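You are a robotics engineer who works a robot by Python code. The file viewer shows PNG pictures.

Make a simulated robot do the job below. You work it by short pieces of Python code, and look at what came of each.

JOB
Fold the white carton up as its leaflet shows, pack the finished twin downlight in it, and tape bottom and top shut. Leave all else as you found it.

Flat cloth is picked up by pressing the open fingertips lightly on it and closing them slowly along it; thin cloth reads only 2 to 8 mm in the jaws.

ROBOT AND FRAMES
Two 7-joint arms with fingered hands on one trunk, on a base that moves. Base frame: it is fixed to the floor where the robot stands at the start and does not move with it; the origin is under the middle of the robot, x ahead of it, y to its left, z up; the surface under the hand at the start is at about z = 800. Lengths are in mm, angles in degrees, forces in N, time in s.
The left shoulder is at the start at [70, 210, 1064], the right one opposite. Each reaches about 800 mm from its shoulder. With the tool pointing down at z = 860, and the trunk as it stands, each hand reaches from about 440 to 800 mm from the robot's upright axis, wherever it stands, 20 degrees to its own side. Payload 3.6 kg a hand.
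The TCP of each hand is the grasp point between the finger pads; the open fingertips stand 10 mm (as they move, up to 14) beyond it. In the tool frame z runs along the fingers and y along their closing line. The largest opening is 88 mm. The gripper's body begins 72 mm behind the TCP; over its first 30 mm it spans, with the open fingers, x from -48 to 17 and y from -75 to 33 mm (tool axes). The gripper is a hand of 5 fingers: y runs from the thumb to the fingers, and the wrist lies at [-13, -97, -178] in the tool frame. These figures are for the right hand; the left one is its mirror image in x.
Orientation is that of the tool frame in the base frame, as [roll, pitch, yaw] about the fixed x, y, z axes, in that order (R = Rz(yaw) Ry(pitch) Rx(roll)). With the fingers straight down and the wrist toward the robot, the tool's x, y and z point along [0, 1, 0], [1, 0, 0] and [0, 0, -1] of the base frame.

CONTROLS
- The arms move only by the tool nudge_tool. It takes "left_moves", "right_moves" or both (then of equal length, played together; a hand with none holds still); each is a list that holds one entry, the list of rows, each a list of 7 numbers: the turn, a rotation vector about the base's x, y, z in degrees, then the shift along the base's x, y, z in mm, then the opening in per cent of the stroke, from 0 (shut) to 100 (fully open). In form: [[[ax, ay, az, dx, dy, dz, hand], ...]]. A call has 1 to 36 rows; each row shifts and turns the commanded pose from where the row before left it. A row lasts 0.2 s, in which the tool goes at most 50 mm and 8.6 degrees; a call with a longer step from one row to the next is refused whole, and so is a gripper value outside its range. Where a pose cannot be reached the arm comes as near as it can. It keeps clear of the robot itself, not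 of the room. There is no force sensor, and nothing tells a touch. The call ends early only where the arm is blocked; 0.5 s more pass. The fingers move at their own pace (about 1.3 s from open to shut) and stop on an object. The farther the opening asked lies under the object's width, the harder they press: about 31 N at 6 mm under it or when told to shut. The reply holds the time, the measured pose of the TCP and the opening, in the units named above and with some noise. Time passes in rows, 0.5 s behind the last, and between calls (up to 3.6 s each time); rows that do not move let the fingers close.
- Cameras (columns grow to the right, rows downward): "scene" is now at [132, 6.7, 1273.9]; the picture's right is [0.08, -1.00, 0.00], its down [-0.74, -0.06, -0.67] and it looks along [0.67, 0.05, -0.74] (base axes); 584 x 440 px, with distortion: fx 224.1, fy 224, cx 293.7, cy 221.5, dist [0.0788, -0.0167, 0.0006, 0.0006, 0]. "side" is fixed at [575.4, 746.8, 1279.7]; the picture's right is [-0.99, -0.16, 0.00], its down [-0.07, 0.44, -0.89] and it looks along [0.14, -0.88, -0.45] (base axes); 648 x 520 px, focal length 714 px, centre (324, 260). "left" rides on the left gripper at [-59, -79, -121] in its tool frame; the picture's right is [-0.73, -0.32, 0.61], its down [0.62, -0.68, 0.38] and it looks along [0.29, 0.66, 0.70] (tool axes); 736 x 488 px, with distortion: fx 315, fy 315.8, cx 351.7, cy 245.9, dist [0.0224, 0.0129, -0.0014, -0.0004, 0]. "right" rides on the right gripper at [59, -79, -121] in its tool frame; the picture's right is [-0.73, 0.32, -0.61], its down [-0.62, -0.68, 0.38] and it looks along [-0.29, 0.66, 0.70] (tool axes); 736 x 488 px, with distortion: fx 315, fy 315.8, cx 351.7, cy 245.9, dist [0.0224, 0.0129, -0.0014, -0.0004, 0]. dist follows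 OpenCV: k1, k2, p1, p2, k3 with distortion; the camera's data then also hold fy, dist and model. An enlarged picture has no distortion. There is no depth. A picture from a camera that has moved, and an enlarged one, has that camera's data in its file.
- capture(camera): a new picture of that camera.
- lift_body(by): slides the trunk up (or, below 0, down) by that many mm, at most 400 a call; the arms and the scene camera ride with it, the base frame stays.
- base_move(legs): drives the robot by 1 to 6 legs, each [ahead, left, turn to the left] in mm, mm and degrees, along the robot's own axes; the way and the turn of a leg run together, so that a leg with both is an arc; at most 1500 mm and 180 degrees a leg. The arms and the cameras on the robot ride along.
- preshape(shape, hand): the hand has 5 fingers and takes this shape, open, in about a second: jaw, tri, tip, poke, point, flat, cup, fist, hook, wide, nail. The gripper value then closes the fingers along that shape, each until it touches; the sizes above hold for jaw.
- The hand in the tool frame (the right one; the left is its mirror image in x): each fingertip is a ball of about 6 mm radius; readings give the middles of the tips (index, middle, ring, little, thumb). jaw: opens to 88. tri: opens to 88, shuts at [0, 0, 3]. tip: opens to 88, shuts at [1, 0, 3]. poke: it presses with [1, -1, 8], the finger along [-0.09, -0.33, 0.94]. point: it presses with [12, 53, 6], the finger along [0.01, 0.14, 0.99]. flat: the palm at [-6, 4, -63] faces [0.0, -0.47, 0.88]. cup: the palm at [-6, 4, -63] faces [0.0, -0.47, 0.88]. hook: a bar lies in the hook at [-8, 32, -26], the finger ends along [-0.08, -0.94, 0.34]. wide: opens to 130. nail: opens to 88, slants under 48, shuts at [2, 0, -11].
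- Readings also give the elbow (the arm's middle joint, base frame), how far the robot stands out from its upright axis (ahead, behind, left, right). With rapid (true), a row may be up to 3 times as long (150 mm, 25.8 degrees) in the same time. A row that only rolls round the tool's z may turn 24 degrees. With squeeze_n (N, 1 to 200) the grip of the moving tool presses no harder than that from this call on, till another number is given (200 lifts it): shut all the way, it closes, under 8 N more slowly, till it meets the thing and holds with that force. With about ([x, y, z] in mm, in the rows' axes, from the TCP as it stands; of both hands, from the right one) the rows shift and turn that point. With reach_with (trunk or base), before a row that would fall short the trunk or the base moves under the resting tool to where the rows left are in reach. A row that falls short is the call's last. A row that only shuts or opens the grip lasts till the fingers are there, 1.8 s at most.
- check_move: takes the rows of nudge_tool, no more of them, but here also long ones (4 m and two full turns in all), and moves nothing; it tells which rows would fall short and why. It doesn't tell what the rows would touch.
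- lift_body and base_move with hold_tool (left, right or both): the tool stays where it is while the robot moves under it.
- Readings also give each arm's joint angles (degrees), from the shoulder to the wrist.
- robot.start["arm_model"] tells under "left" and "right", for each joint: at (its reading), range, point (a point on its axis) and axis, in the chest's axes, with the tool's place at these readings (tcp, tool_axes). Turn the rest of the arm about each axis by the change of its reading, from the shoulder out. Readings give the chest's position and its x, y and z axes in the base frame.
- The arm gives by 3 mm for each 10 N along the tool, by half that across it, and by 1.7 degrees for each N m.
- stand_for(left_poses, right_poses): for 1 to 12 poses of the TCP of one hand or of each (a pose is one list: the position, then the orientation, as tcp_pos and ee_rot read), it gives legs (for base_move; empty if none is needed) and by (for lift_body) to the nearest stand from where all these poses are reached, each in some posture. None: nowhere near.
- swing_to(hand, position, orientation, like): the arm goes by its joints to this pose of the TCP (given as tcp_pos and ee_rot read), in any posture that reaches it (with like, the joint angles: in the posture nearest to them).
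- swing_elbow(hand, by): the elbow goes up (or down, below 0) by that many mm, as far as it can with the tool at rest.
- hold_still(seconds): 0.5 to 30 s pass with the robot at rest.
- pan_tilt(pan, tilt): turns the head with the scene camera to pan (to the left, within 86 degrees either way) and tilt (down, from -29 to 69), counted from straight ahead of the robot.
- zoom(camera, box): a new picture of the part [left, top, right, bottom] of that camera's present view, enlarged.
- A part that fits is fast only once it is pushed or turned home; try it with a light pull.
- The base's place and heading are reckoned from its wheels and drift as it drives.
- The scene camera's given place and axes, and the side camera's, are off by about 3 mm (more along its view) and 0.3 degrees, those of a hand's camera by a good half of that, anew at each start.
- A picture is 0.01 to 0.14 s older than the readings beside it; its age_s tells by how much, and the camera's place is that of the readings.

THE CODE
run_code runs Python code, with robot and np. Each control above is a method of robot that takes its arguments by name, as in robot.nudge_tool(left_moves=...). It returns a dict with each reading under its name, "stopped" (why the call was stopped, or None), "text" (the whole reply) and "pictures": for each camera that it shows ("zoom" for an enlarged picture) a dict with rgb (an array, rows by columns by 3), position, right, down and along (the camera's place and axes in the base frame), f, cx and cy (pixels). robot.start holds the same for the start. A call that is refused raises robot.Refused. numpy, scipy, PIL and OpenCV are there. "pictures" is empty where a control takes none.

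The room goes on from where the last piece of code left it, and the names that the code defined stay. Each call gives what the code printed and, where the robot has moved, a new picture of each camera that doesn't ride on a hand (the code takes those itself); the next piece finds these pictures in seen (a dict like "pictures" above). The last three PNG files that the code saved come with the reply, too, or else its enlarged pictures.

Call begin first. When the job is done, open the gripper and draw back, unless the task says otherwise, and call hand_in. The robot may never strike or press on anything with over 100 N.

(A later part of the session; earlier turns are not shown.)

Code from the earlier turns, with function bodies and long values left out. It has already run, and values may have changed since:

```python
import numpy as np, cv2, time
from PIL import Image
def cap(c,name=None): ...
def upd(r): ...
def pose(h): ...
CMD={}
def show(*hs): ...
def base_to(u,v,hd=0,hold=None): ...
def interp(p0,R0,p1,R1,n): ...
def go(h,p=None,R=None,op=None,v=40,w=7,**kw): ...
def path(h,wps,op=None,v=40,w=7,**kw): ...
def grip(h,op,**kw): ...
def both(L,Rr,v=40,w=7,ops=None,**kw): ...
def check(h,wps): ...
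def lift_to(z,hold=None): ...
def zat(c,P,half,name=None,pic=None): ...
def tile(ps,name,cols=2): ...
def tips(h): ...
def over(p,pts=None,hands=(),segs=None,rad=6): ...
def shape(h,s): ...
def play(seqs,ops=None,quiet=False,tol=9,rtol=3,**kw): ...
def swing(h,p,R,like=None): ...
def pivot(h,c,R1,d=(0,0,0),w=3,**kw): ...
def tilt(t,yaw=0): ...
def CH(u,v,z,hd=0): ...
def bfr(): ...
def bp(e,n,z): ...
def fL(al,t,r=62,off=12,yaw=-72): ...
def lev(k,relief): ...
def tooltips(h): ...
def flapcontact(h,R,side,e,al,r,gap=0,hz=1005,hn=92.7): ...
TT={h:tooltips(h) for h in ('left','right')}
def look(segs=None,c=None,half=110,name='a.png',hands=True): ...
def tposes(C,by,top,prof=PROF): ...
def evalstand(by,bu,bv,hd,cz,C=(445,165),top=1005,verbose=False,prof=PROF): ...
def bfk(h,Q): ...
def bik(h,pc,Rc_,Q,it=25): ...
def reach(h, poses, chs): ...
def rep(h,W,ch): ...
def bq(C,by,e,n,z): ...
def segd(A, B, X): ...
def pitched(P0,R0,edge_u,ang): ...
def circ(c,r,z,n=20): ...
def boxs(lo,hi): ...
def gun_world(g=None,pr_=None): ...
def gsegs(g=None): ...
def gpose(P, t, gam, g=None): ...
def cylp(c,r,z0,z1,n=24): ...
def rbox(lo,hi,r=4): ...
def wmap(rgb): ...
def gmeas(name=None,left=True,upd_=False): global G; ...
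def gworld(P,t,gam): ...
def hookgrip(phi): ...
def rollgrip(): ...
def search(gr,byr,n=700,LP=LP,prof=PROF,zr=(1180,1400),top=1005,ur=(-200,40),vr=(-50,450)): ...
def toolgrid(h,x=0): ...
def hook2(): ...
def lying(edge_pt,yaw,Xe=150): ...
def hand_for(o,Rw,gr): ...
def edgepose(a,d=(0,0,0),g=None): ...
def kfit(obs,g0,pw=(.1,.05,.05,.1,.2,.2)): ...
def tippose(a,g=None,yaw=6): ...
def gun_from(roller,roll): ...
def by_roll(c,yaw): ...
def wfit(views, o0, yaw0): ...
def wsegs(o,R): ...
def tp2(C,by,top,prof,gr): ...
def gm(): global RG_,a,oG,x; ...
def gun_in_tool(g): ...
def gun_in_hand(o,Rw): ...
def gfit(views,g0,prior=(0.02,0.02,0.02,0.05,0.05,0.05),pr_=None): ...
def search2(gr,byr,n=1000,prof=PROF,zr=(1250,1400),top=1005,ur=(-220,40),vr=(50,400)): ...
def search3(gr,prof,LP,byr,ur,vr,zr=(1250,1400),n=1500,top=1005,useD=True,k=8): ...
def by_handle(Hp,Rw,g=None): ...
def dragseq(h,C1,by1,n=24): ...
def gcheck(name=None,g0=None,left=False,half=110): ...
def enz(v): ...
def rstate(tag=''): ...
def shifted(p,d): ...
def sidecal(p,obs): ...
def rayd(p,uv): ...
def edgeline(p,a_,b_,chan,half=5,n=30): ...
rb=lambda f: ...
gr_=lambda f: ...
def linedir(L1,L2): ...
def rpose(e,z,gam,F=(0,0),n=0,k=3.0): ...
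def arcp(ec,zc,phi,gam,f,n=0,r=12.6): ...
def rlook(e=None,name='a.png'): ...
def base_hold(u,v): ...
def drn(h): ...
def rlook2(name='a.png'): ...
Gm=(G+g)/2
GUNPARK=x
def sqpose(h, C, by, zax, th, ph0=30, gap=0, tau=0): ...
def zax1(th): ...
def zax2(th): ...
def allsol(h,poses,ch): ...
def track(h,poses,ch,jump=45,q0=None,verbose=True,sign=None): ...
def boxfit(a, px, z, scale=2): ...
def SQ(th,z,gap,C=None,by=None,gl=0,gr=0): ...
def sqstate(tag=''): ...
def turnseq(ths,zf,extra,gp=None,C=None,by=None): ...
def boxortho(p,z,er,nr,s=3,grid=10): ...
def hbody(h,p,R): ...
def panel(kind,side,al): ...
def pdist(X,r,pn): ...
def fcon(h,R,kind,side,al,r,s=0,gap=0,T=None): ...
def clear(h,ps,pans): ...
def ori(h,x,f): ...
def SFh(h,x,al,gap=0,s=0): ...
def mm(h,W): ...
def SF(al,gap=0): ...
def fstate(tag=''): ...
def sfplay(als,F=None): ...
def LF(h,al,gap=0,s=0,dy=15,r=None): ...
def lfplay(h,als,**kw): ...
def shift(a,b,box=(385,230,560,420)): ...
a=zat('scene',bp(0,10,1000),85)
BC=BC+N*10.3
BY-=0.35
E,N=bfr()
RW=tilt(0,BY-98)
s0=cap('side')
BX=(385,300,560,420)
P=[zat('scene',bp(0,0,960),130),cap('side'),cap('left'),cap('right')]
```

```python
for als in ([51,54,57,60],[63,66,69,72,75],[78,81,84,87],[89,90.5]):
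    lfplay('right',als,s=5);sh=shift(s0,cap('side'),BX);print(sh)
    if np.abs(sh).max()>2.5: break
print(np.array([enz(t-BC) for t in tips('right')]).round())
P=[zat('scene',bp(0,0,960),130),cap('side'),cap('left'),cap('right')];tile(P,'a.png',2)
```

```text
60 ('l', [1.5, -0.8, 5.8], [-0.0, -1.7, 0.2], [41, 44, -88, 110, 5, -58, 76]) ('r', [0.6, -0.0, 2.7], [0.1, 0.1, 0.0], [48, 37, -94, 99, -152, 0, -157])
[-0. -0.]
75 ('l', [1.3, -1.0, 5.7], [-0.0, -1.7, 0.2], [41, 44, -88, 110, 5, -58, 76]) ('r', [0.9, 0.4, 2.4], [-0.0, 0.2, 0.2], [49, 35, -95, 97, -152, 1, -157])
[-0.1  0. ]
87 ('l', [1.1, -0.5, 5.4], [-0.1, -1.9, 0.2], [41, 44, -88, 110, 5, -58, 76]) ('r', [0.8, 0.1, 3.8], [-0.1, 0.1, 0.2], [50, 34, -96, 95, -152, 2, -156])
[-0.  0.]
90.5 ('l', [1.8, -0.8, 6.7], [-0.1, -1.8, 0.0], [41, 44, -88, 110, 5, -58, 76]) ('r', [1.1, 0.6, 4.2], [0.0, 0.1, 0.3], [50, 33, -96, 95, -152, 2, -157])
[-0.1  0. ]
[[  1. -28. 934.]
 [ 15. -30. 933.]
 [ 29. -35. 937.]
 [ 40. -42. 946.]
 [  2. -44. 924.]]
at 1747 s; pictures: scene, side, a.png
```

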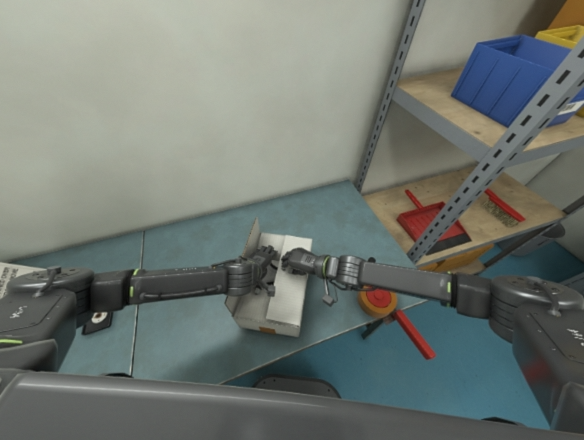

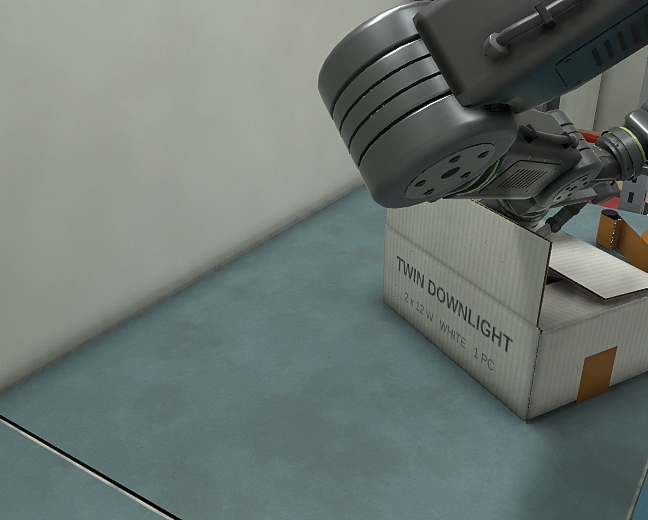

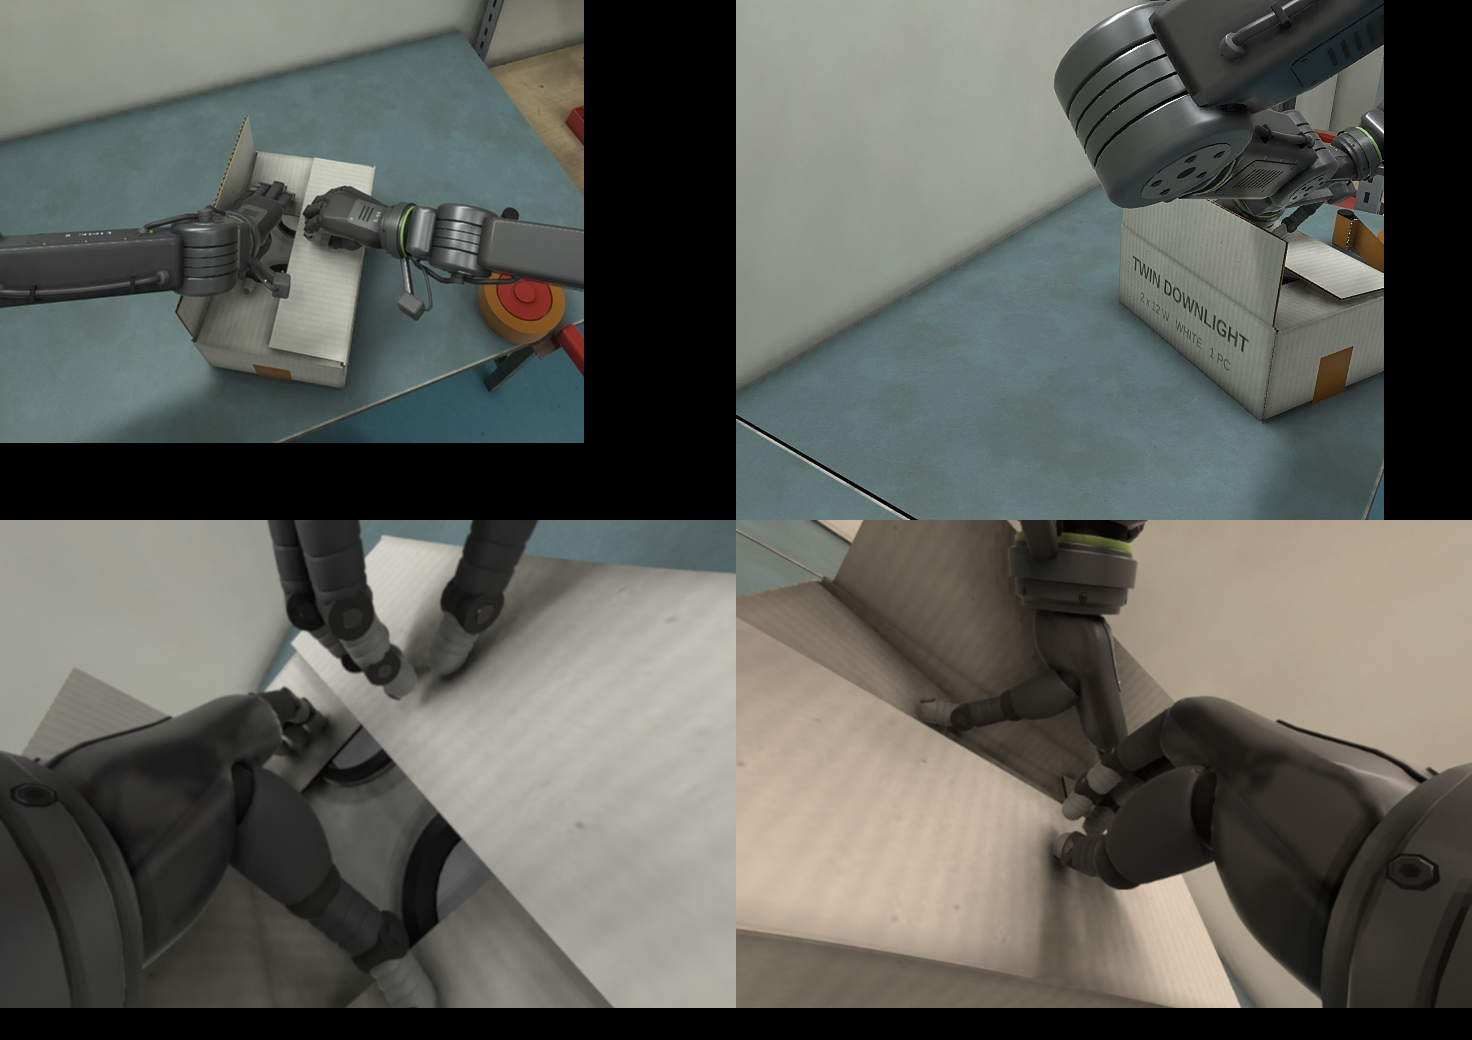

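```python
go('right',CMD['right'][0]+[0,0,-2.5],v=2,quiet=True);fstate()
go('left',bp(0,35,915),RW,v=5,quiet=True);go('left',bp(0,36,1030),RW,v=20,quiet=True);fstate()
shape('left','jaw');grip('left',8,quiet=True)
Ll=LF('left',0,25,0)
W=[(bp(0,110,1060),Ll[1]),(Ll[0]+[0,0,45],Ll[1]),Ll]
r=check('left',W+[LF('left',a) for a in (0,45,90)])
if 'every row' in r['text']: path('left',W,v=20,w=5)
pivot('right',TT['right'][4],tilt(8,BY-90+75),w=2,quiet=True);fstate();print(np.array([enz(t-BC) for t in tips('right')]).round())
P=[zat('scene',bp(0,0,960),130),cap('side'),cap('left'),cap('right')];tile(P,'a.png',2)
```

```text
('l', [1.5, -0.9, 6.7], [-0.0, -1.8, 0.2], [41, 44, -88, 110, 5, -58, 76]) ('r', [1.6, 1.2, 3.8], [-0.0, 0.0, 0.3], [49, 33, -96, 94, -152, 2, -157])
 ('l', [0.9, 0.1, 1.3], [0.1, -0.2, -0.2], [55, 52, -82, 130, 26, -73, 70]) ('r', [1.6, 1.2, 4.3], [0.0, 0.1, 0.3], [49, 33, -96, 95, -152, 2, -157])
left every row is in reach
left fingertips at the last pose, as now bent (base frame): [[505.0, 6.0, 931.0], [515.0, -1.0, 931.0], [526.0, -10.0, 933.0], [539.0, -15.0, 944.0], [518.0, 17.0, 923.0]]
left: p=[507.96 306.35 986.9 ] z=[-14. -63. -77.] y=[-16. -75.  64.] op=8.0 elb=[ 416.  610. 1284.] q=[  72.   60. -124.   82.   17.   57.   38.] dp=[-0.72 -1.84  1.45] dr=[ 0.1  -0.02  0.25]
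  chest [  25.7   271.17 1354.3 ] t 1760.2
 ('l', [-2.6, -1.3, 0.7], [0.1, 0.0, 0.1], [73, 60, -124, 82, 17, 57, 38]) ('r', [2.8, 3.1, 2.4], [-0.1, -0.1, 0.4], [66, 25, -110, 96, -138, 21, -153])
[[  3. -23. 924.]
 [ 17. -26. 922.]
 [ 31. -30. 926.]
 [ 43. -33. 937.]
 [  3. -42. 922.]]
at 1763 s; pictures: scene, side, a.png
```

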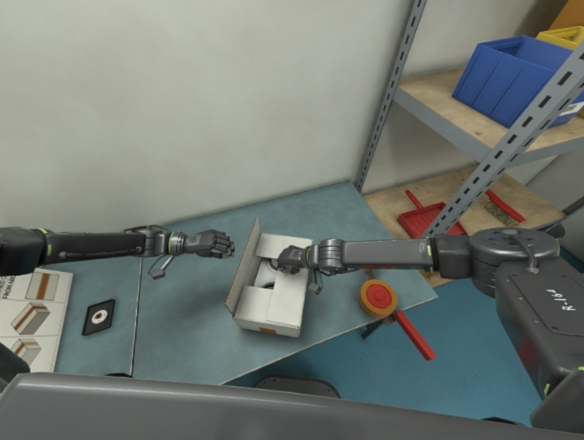

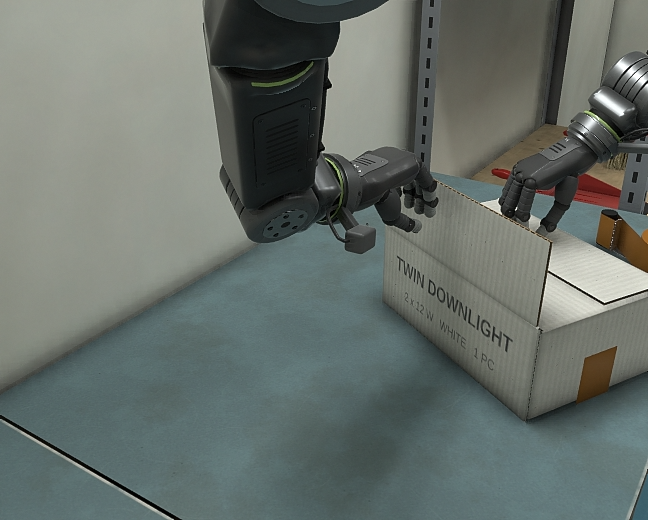

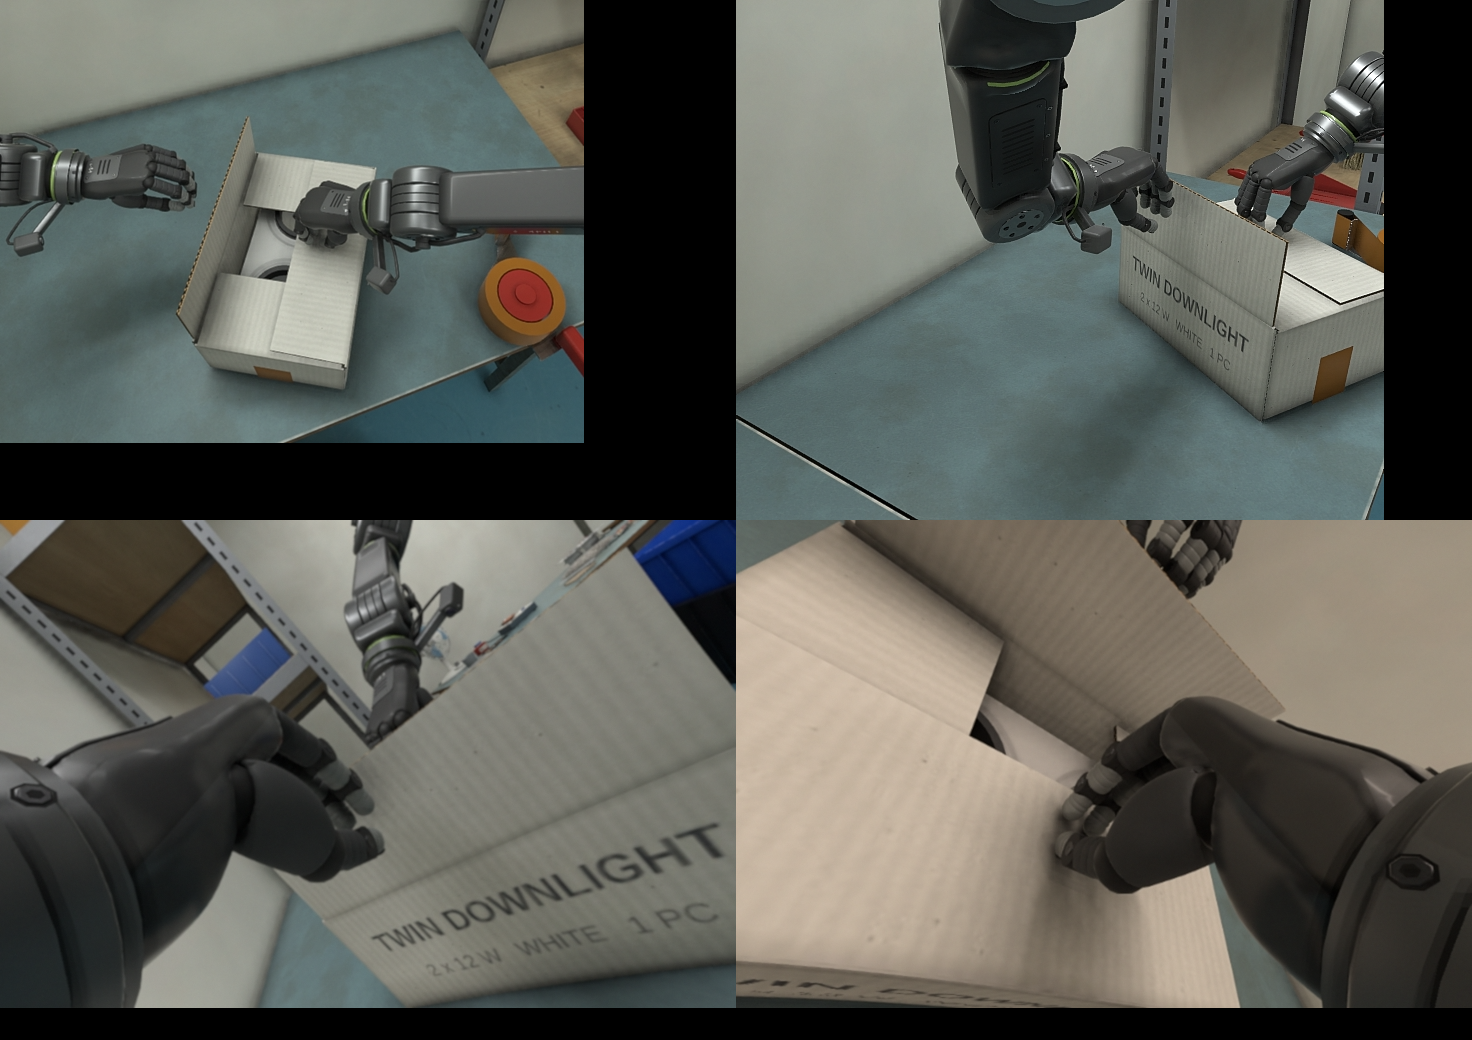

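```python
pivot('right',TT['right'][4],tilt(24,BY-90+75),d=(0,0,-2.5),w=2,quiet=True);fstate();print(np.array([enz(t-BC) for t in tips('right')]).round())
go('left',*LF('left',1,3,0),v=6,quiet=True);s0=cap('side');BX=(470,345,620,425)
for als in ([3,6,9,12],[15,18,21,24],[27,30,33,36],[39,42,45,48]):
    lfplay('left',als);sh=shift(s0,cap('side'),BX);print(sh)
    if np.abs(sh).max()>2.5: break
P=[zat('scene',bp(0,0,960),130),cap('side'),cap('left'),cap('right')];tile(P,'a.png',2)
```

```text
('l', [-0.9, -2.4, 0.3], [0.3, -0.0, 0.3], [72, 60, -124, 82, 17, 57, 38]) ('r', [1.5, 0.9, 5.5], [-0.2, 0.3, 0.3], [53, 32, -99, 95, -150, 7, -155])
[[  2. -27. 929.]
 [ 16. -29. 928.]
 [ 29. -34. 932.]
 [ 40. -40. 942.]
 [  3. -44. 923.]]
12 ('l', [0.1, -0.2, 2.3], [0.2, 0.1, 0.1], [73, 59, -123, 88, 18, 48, 38]) ('r', [1.5, 1.3, 5.6], [-0.3, 0.3, 0.3], [53, 32, -99, 95, -151, 7, -155])
[-0.   0.1]
24 ('l', [1.4, 1.2, 1.8], [-0.3, -0.2, 0.3], [73, 58, -123, 90, 18, 45, 38]) ('r', [1.7, 2.1, 6.0], [-0.3, 0.3, 0.3], [53, 32, -99, 95, -150, 7, -155])
[-0.   0.1]
36 ('l', [-0.3, 1.1, 1.5], [-0.1, -0.2, 0.0], [73, 56, -123, 91, 17, 41, 37]) ('r', [1.3, 2.1, 5.2], [-0.3, 0.3, 0.3], [53, 32, -99, 95, -150, 7, -155])
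[-0.1  0. ]
48 ('l', [0.4, 1.8, 1.9], [-0.3, -0.2, -0.1], [72, 55, -123, 92, 17, 38, 37]) ('r', [1.2, 1.9, 5.1], [-0.3, 0.3, 0.3], [53, 32, -99, 95, -151, 7, -155])
[-0.1 -0. ]
at 1772 s; pictures: scene, side, a.png
```

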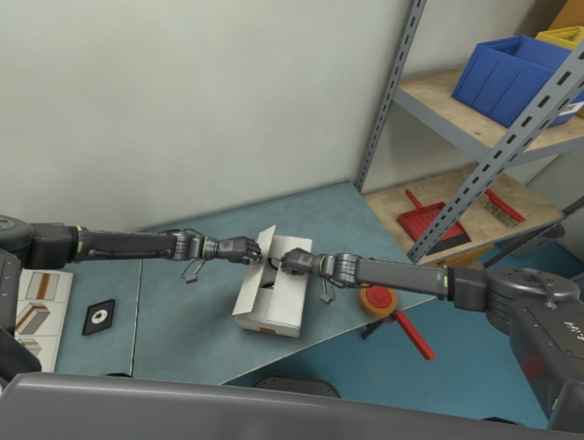

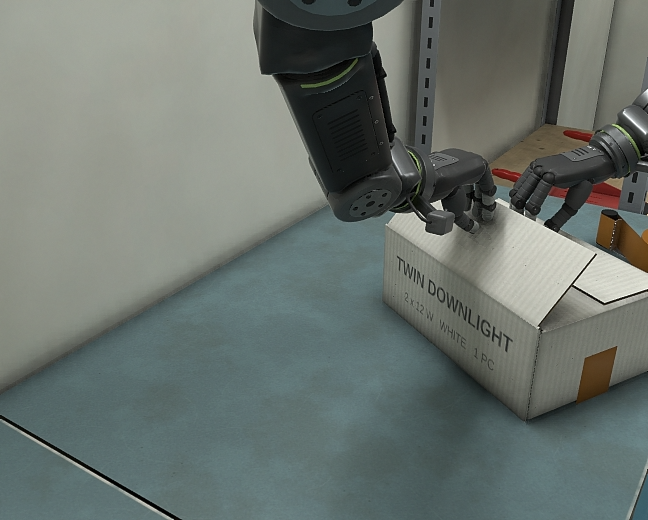

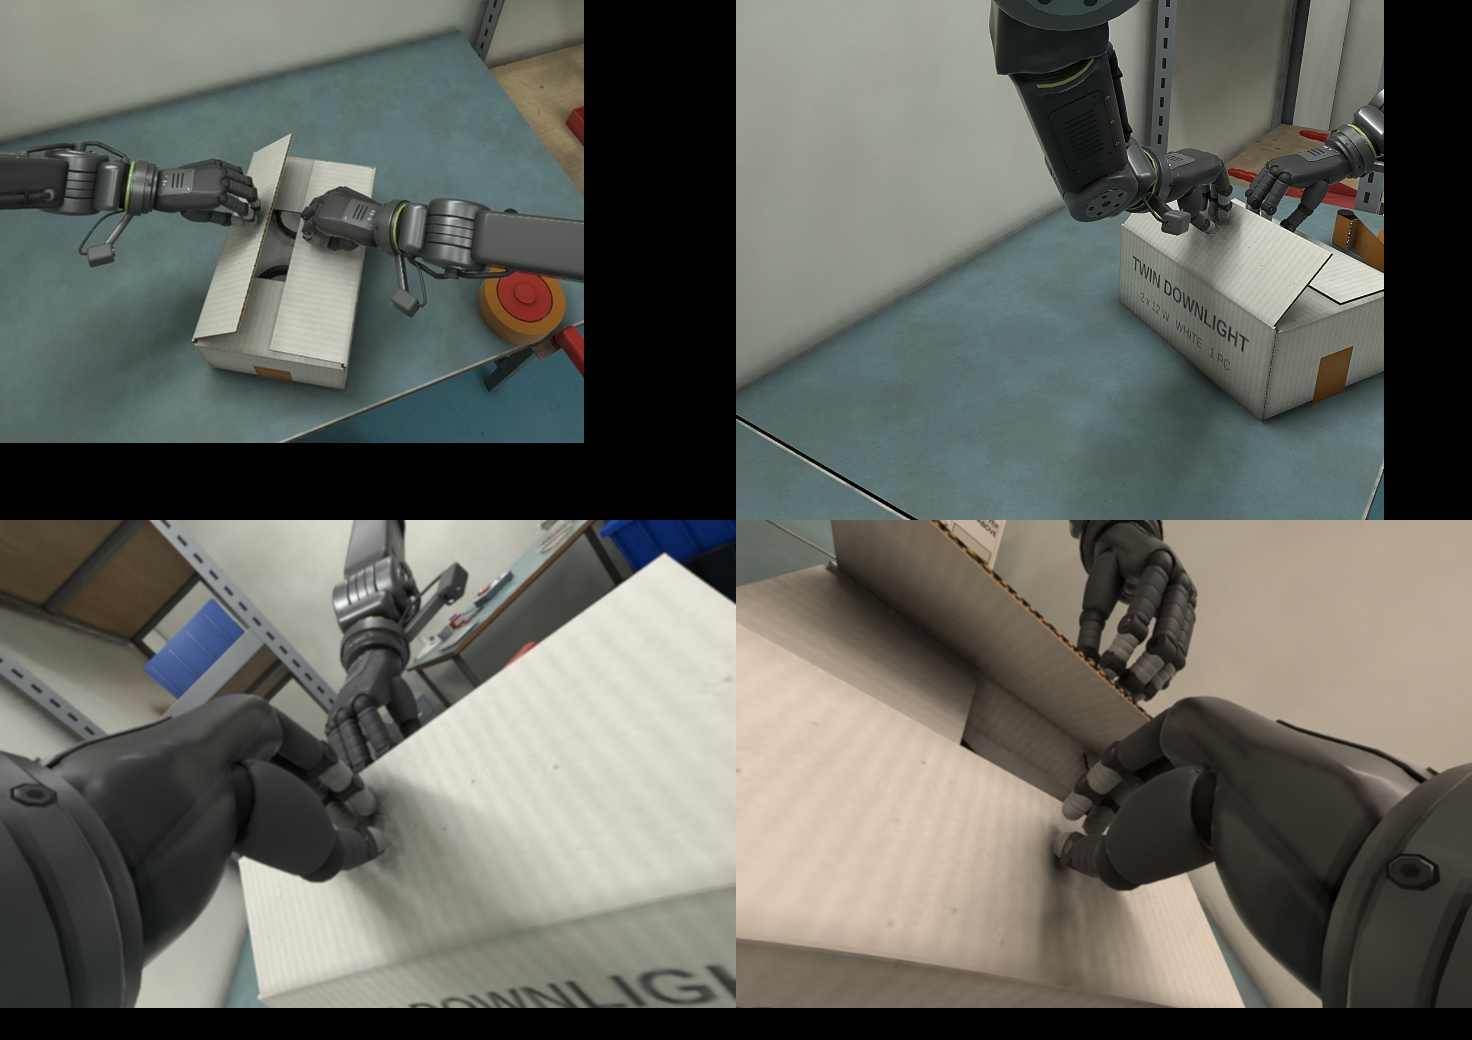

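```python
for als in ([51,54,57,60],[63,66,69,72,75],[78,81,84,87],[89,91]):
    lfplay('left',als)
go('left',CMD['left'][0]+[0,0,-3],v=2,quiet=True);fstate()
print(np.array([enz(t-BC) for t in tips('left')]).round())
upd(robot.hold_still(seconds=30));upd(robot.hold_still(seconds=30));fstate()
P=[zat('scene',bp(0,0,920),110),cap('side'),cap('left'),cap('right')];tile(P,'a.png',2)
```

```text
60 ('l', [0.2, 0.8, 1.7], [-0.3, -0.2, 0.1], [71, 53, -122, 91, 18, 35, 37]) ('r', [1.1, 1.6, 4.9], [-0.2, 0.3, 0.3], [52, 32, -99, 95, -151, 7, -155])
75 ('l', [-1.4, 1.5, 3.0], [-0.1, -0.1, 0.2], [70, 51, -122, 91, 18, 32, 37]) ('r', [0.8, 2.1, 5.0], [-0.2, 0.3, 0.3], [53, 32, -99, 95, -150, 7, -155])
87 ('l', [-0.5, 0.8, 4.4], [-0.1, -0.1, 0.1], [70, 50, -123, 90, 17, 31, 37]) ('r', [1.1, 1.6, 4.7], [-0.2, 0.3, 0.3], [52, 32, -99, 95, -151, 7, -155])
91 ('l', [-0.1, -1.5, 2.9], [-0.0, -0.2, 0.2], [69, 50, -122, 90, 17, 30, 37]) ('r', [-0.5, 1.0, 5.9], [-0.2, 0.3, 0.3], [52, 32, -99, 95, -151, 7, -155])
 ('l', [-1.9, -1.0, 4.6], [0.1, -0.2, 0.2], [69, 50, -122, 90, 17, 31, 36]) ('r', [-0.7, 0.6, 6.4], [-0.2, 0.3, 0.3], [52, 32, -99, 95, -151, 7, -155])
[[ -6.  26. 930.]
 [  7.  30. 930.]
 [ 20.  34. 933.]
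 [ 32.  41. 944.]
 [ -6.  45. 923.]]
 ('l', [-1.9, -1.2, 4.7], [-0.0, -0.2, 0.0], [69, 50, -122, 90, 17, 31, 37]) ('r', [-0.9, 1.2, 6.4], [-0.1, 0.3, 0.3], [52, 32, -99, 95, -151, 7, -155])
at 1838 s; pictures: scene, side, a.png
```

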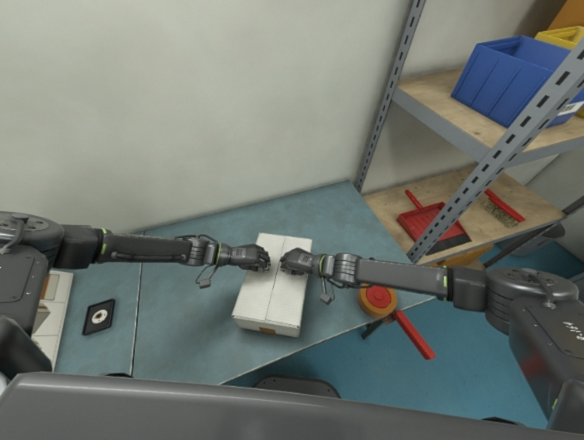

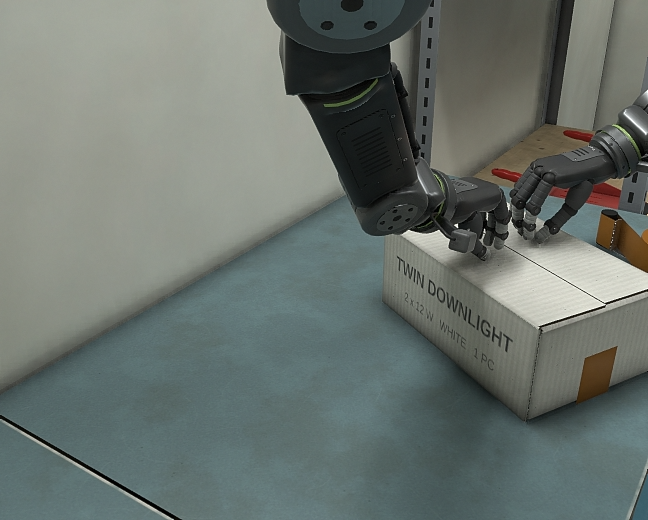

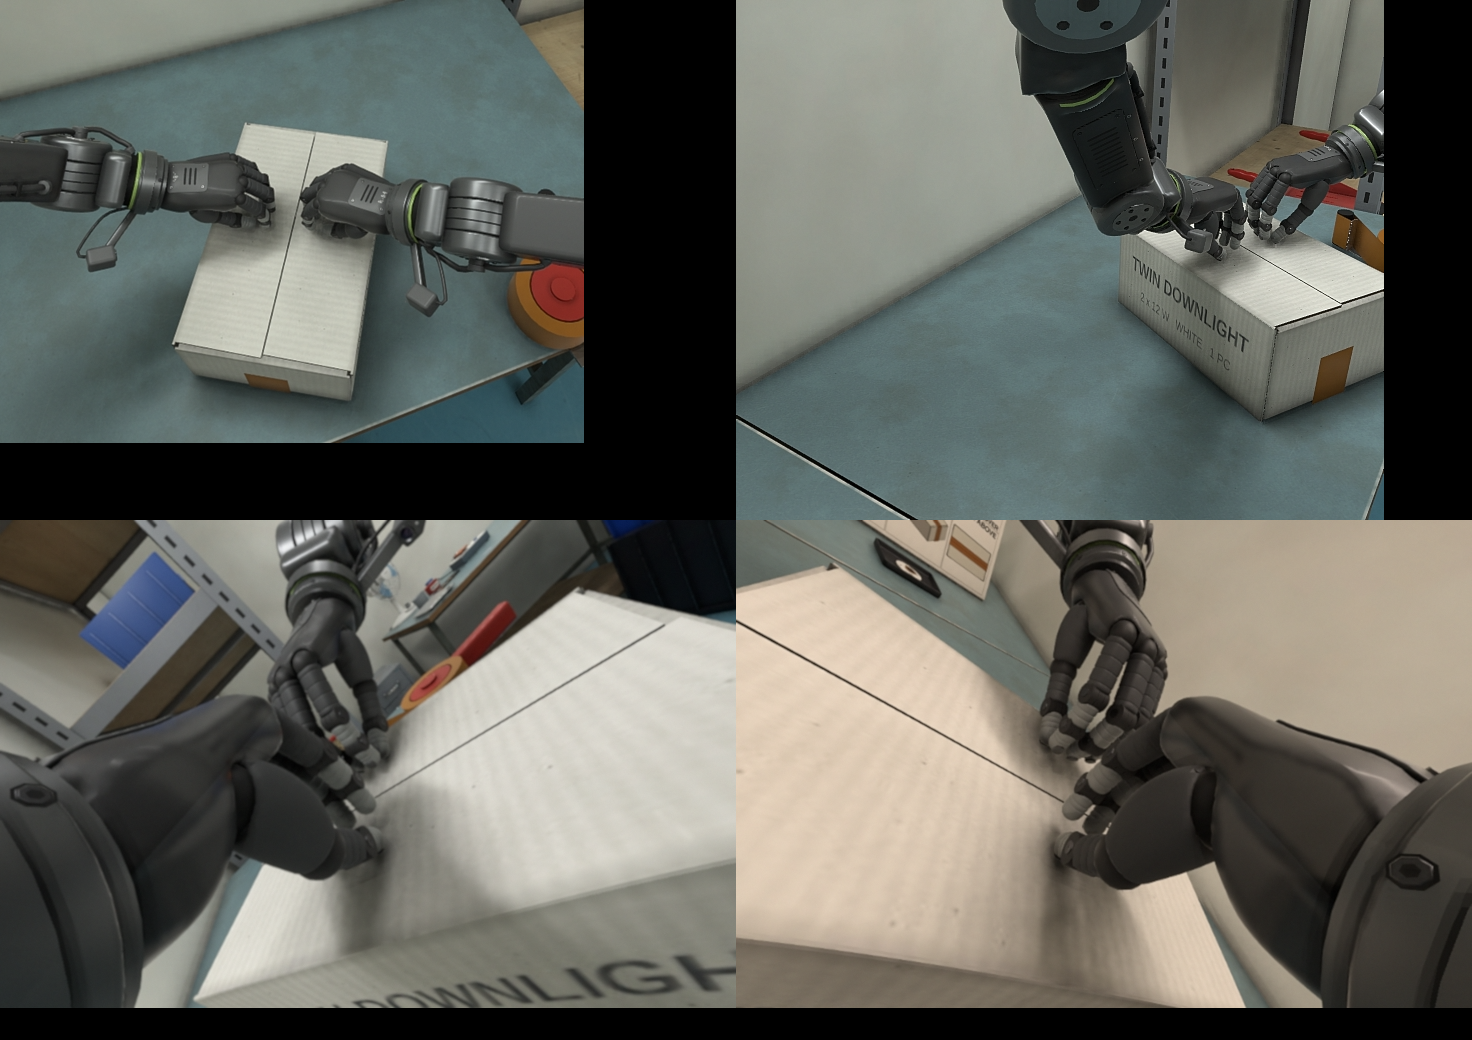

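```python
a0=zat('scene',bp(0,0,917),75)
for dz in (6,8,10,14):
    both((CMD['left'][0]+[0,0,dz]+N*dz*0.15,None),(CMD['right'][0]+[0,0,dz]-N*dz*0.15,None),v=3,quiet=True)
both((CMD['left'][0]+[0,0,70]+N*70,None),(CMD['right'][0]+[0,0,70]-N*90,None),v=15,quiet=True)
upd(robot.hold_still(seconds=5))
Image.fromarray(boxortho(a0,916.5,(-170,170),(-120,120),3,20)).save('a.png')
P=[zat('scene',bp(0,0,920),110),cap('side'),cap('left'),cap('right')];tile(P,'b.png',2);print(BC,BY)
```

```text
[447.65 187.     0.  ] 62.350214857572944
at 1852 s; pictures: scene, side, a.png, b.png
```

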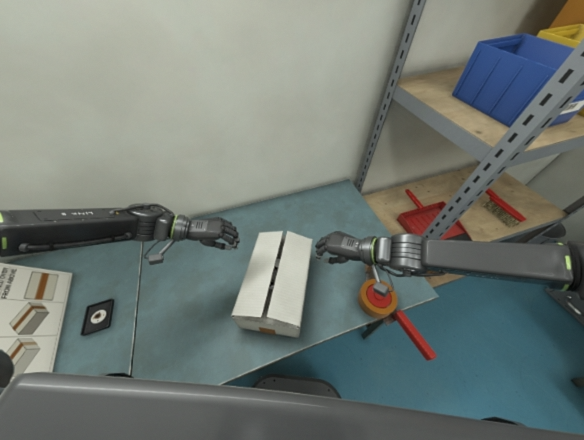

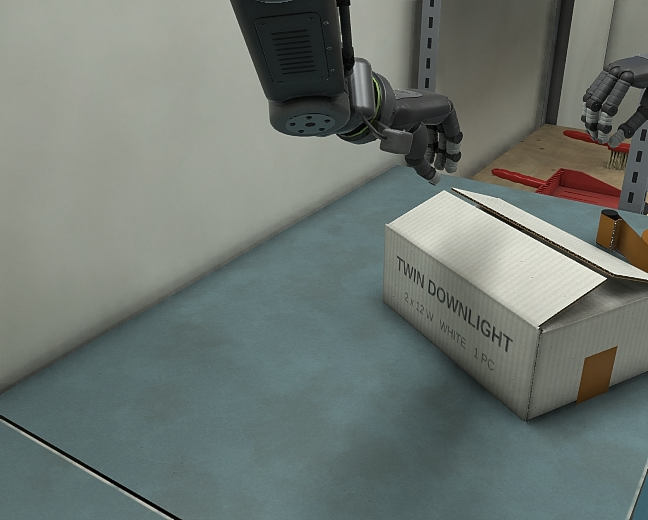

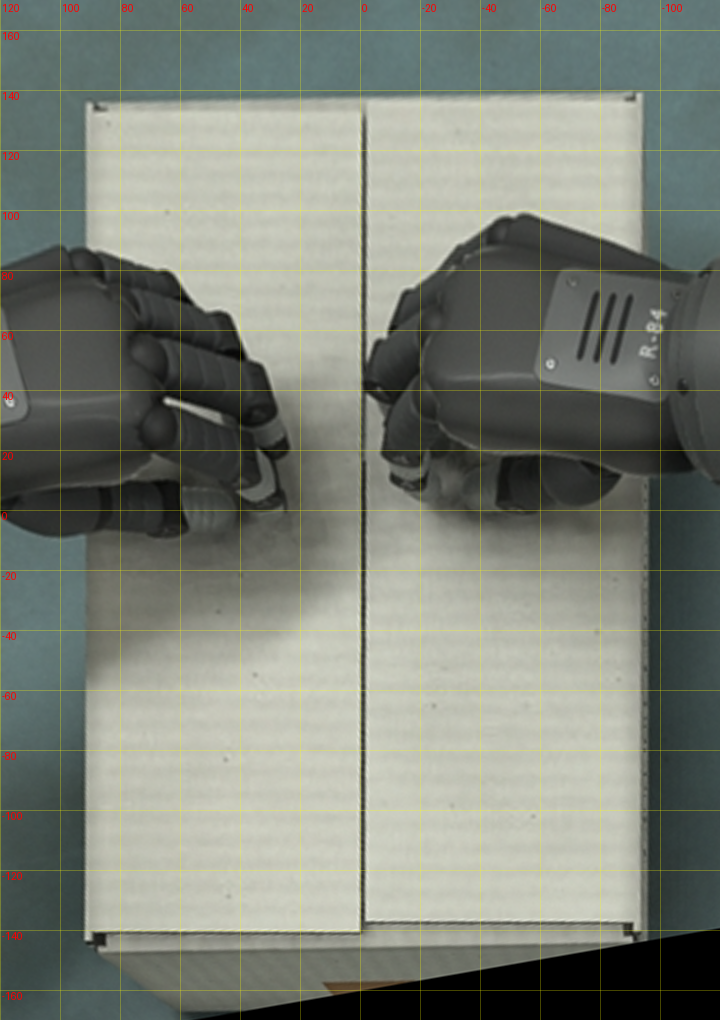

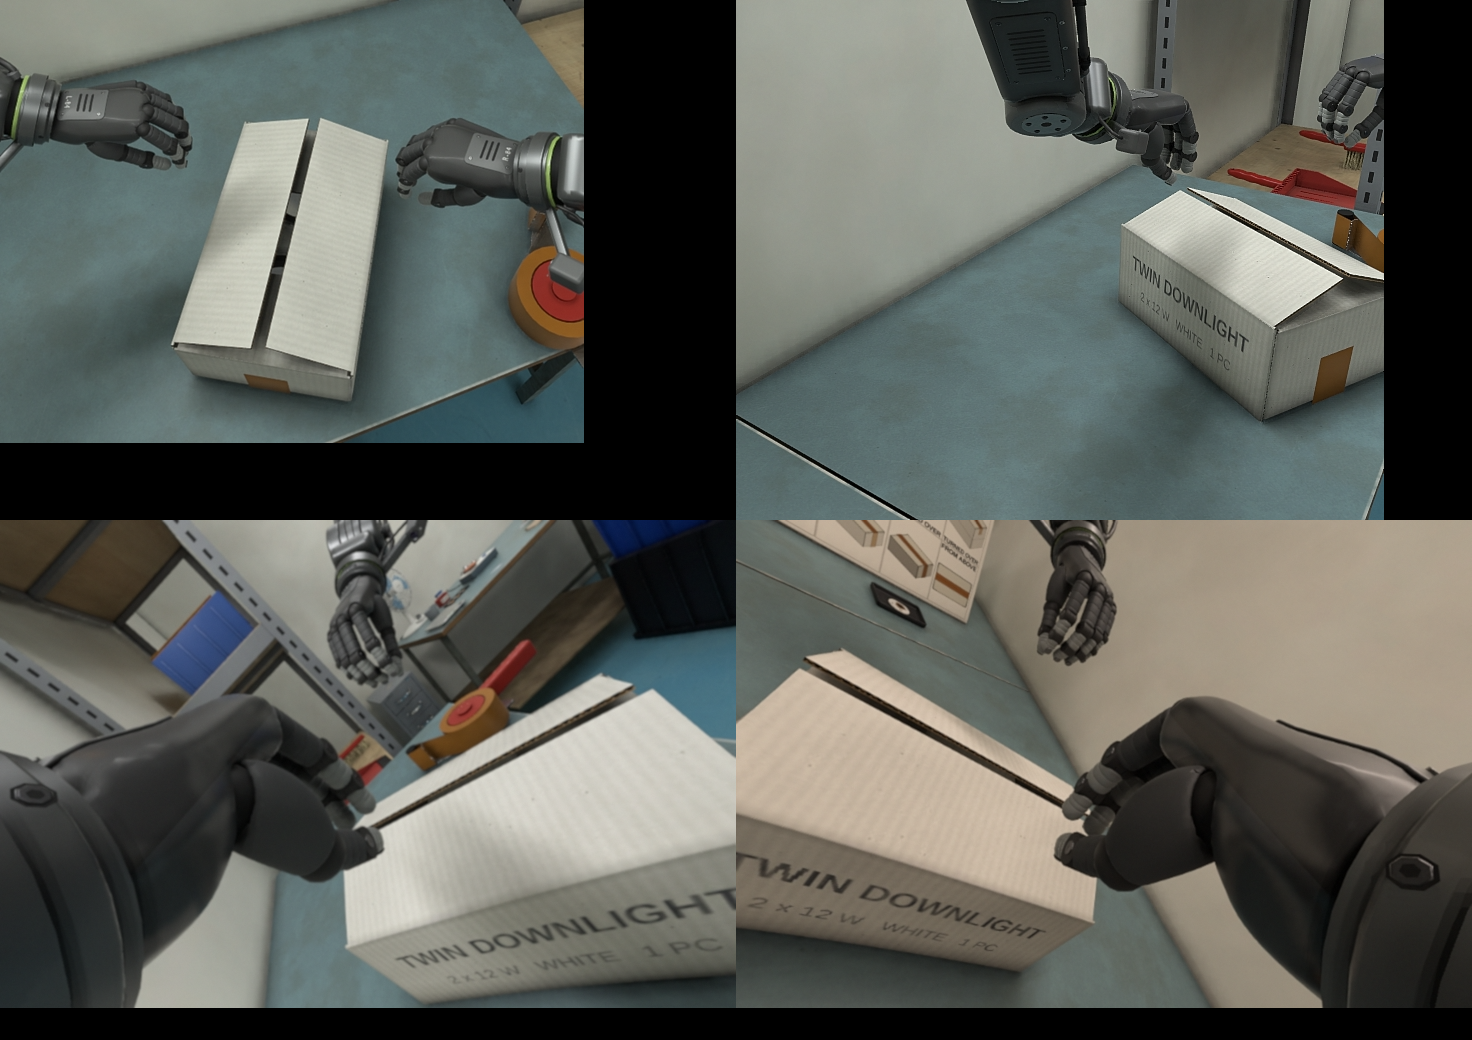

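```python
BC=BC-N*1.0-E*1.0
both((CMD['left'][0]+[0,0,40],None),(CMD['right'][0]+[0,0,20]-N*30,None),v=20,quiet=True)
base_to(-80,249,-7);robot.pan_tilt(pan=-28,tilt=50);show('left','right')
a=zat('scene',np.array([290,-140,830]),60)
x=wfit([(a,['handle','roll','roller'])],GUNPARK[:2],GUNPARK[2]);print(x)
oG,RG_=by_roll(x[:2],x[2]);Image.fromarray(over(a,segs=wsegs(oG,RG_))).save('a.png')
pG,RGh=hand_for(oG,RG_,gun_in_tool(Gm));print(pG,RGh.round(2))
print([ (pG+RGh@np.array(t)).round() for t in ([5,49,2],[-9,50,3],[0,-50,1],[20,62,9],[20,40,-40])])
zG=RGh[:,2]
for zc in (1300,1350): track('right',[(pG-zG*125+[-8,0,80],RGh),(pG-zG*125+[-8,0,-6],RGh),(pG,RGh),(pG+[0,0,130],RGh)],CH(-80,249,zc,-7),sign=-1)
```

```text
base [-81.51 250.17   0.  ] -6.800000000000001 None
left: p=[ 366.46  394.82 1076.9 ] z=[  3. -47. -88.] y=[  6. -88.  47.] op=7.7 elb=[ 169.  710. 1344.] q=[  91.   70. -123.  105.  -10.   38.   70.] dp=[0. 0. 0.] dr=[0. 0. 0.]
right: p=[ 319.36  123.68 1052.9 ] z=[ 18.  36. -92.] y=[41. 82. 40.] op=6.7 elb=[ 123. -231. 1333.] q=[  88.   56. -124.  120. -138.   -1. -154.] dp=[0. 0. 0.] dr=[0. 0. 0.]
  chest [ -80.21  247.03 1357.7 ] t 1856.0
[ 306.34 -102.22  188.02]
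[199.75 -92.01 808.76] [[ 0.88  0.47  0.05]
 [ 0.09 -0.27  0.96]
 [ 0.46 -0.84 -0.28]]
[array([ 227., -103.,  769.]), array([ 216., -104.,  762.]), array([176., -77., 850.]), array([247., -98., 763.]), array([ 234., -139.,  796.])]
right margin 10
   [ 186. -212.  924.] 18 [ -36.   78.    0.   82.  -43.   56. -154.] wr [ 120. -357. 1050.] el [ -91. -264. 1230.]
   [ 186. -212.  838.] 10 [  -6.   66.  -30.   64.  -46.   59. -162.] wr [ 120. -357.  964.] el [ -62. -243. 1162.]
   [200. -92. 809.] 20 [  -3.   66.  -45.   83.  -50.   36. -152.] wr [ 134. -237.  935.] el [ -59. -239. 1155.]
   [200. -92. 939.] 24 [  -5.   91.  -45.  108.  -36.   29. -148.] wr [ 134. -237. 1065.] el [ -57. -275. 1282.]
right margin 7
   [ 186. -212.  924.] 14 [ -21.   60.    0.   73.  -65.   67. -151.] wr [ 120. -357. 1050.] el [ -98. -230. 1198.]
   [ 186. -212.  838.] 7 [  -2.   50.  -15.   48.  -67.   69. -165.] wr [ 120. -357.  964.] el [ -45. -200. 1148.]
   [200. -92. 809.] 19 [  -7.   51.  -30.   70.  -64.   46. -153.] wr [ 134. -237.  935.] el [ -66. -195. 1144.]
   [200. -92. 939.] 30 [ -17.   78.  -30.  100.  -50.   34. -142.] wr [ 134. -237. 1065.] el [ -73. -264. 1269.]
at 1857 s; pictures: scene, side, a.png
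```

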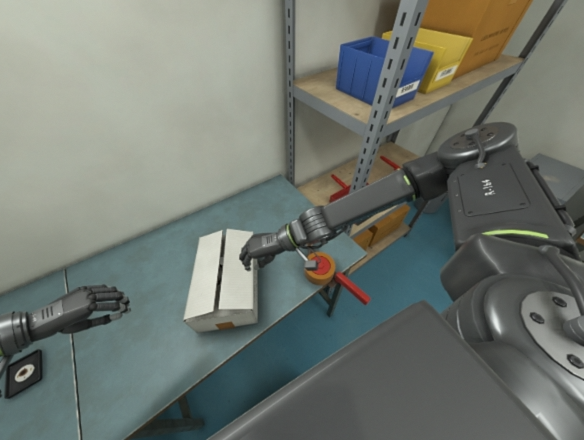

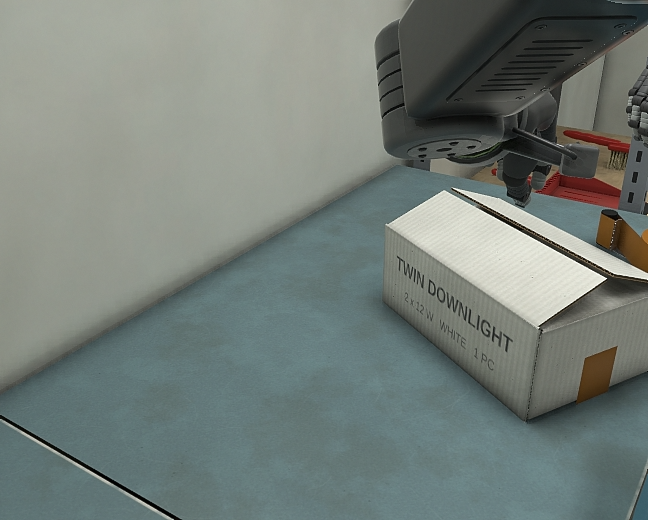

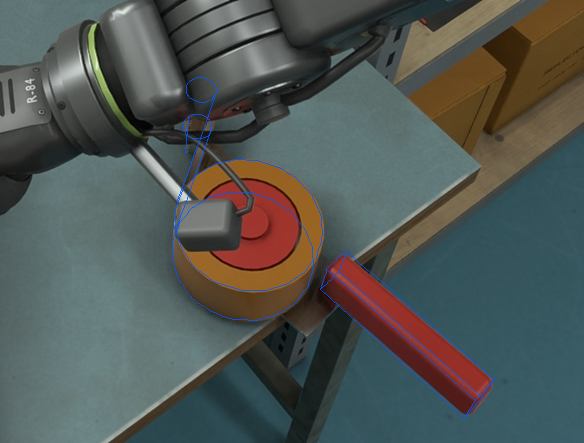

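```python
Gp=Gm.copy();Gp[3:]=[-10,-5,-52]
pG,RGh=hand_for(oG,RG_,gun_in_tool(Gp));zG=RGh[:,2]
lift_to(1320)
W=[(np.array([230,-60,1010.]),interp(*CMD['right'],pG,RGh,2)[0][1]),(pG-zG*115+[-6,0,100],RGh),(pG-zG*115+[-6,0,0],RGh),(pG,RGh)]
r=check('right',W)
if 'every row' in r['text']:
    path('right',W[:2],v=20,w=5,op=100)
P=[zat('scene',np.array([230,-170,850]),80),cap('right')];tile(P,'a.png',2)
```

```text
right right hand would fall short: row 1, 2, 3 (row 1: joint 3, 5 at its end (1 is at the shoulder); short by 98.0 mm and 33.0 degrees; another posture of the arm reaches the last pose; with reach_with the robot looks for a place from which the rows are in reach)
right fingertips at the last pose, as now bent (base frame): [[151.0, -174.0, 806.0], [140.0, -169.0, 799.0], [127.0, -168.0, 792.0], [112.0, -174.0, 789.0], [141.0, -165.0, 820.0]]
at 1859 s; pictures: scene, side, a.png
```

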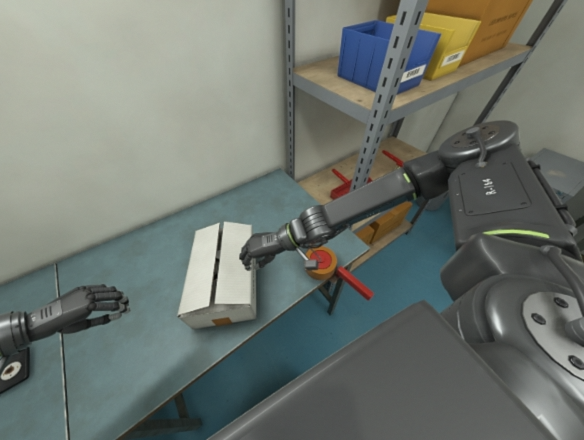

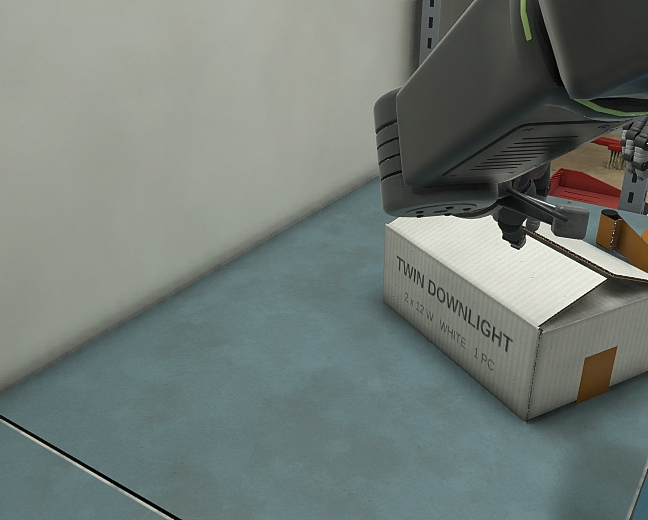

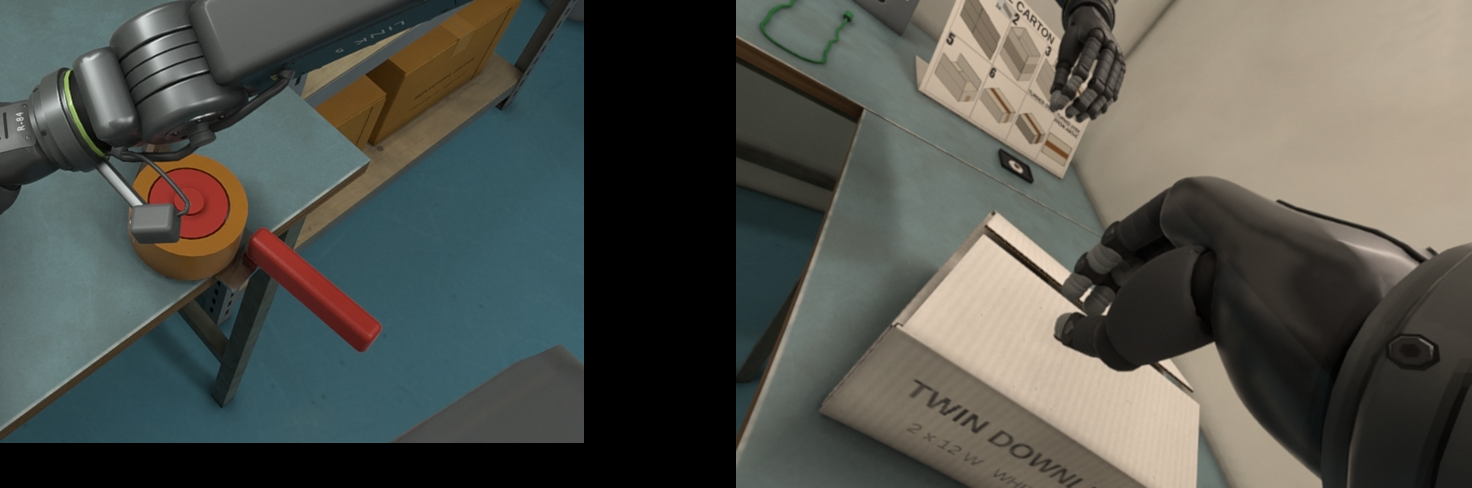

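```python
lift_to(1400)
go('right',CMD['right'][0]+[-30,-110,0],v=25,op=100)
swing('right',pG-zG*100+[-6,0,215],RGh,like=[-30,80,-10,95,-45,45,-150])
lift_to(1320);show('right')
r=check('right',[(pG-zG*115+[-6,0,0],RGh),(pG,RGh),(pG+[0,0,130],RGh)])
```

```text
STOP/NOTE: None [] {'right hand out of reach, approached as far as the arm can': 'row 5 (row 5: joint 3, 5 at its end (1 is at the shoulder); short by 17.0 mm and 0.0 degrees)'}
right: p=[ 294.21   28.4  1095.1 ] z=[ 18.  36. -92.] y=[41. 82. 40.] op=82.0 elb=[  64. -264. 1413.] q=[ 107.   68. -148.  119. -164.  -17. -132.] dp=[ 4.73 14.01 -0.3 ] dr=[ 0.18 -0.09 -0.  ]
  chest [ -79.04  247.34 1398.8 ] t 1861.8
Traceback (most recent call last):
  File "code272", line 2, in <module>
    go('right',CMD['right'][0]+[-30,-110,0],v=25,op=100)
    ~~^^^^^^^^^^^^^^^^^^^^^^^^^^^^^^^^^^^^^^^^^^^^^^^^^^
  File "code8", line 35, in go
    return play({h:mkseq(h,[(p,R)],v,w)},None if op is None else {h:op},**kw)
  File "code25", line 17, in play
    sync(*seqs);raise RuntimeError('stopped or off course')
                ^^^^^^^^^^^^^^^^^^^^^^^^^^^^^^^^^^^^^^^^^^^
RuntimeError: stopped or off course
at 1862 s; pictures: scene, side
```

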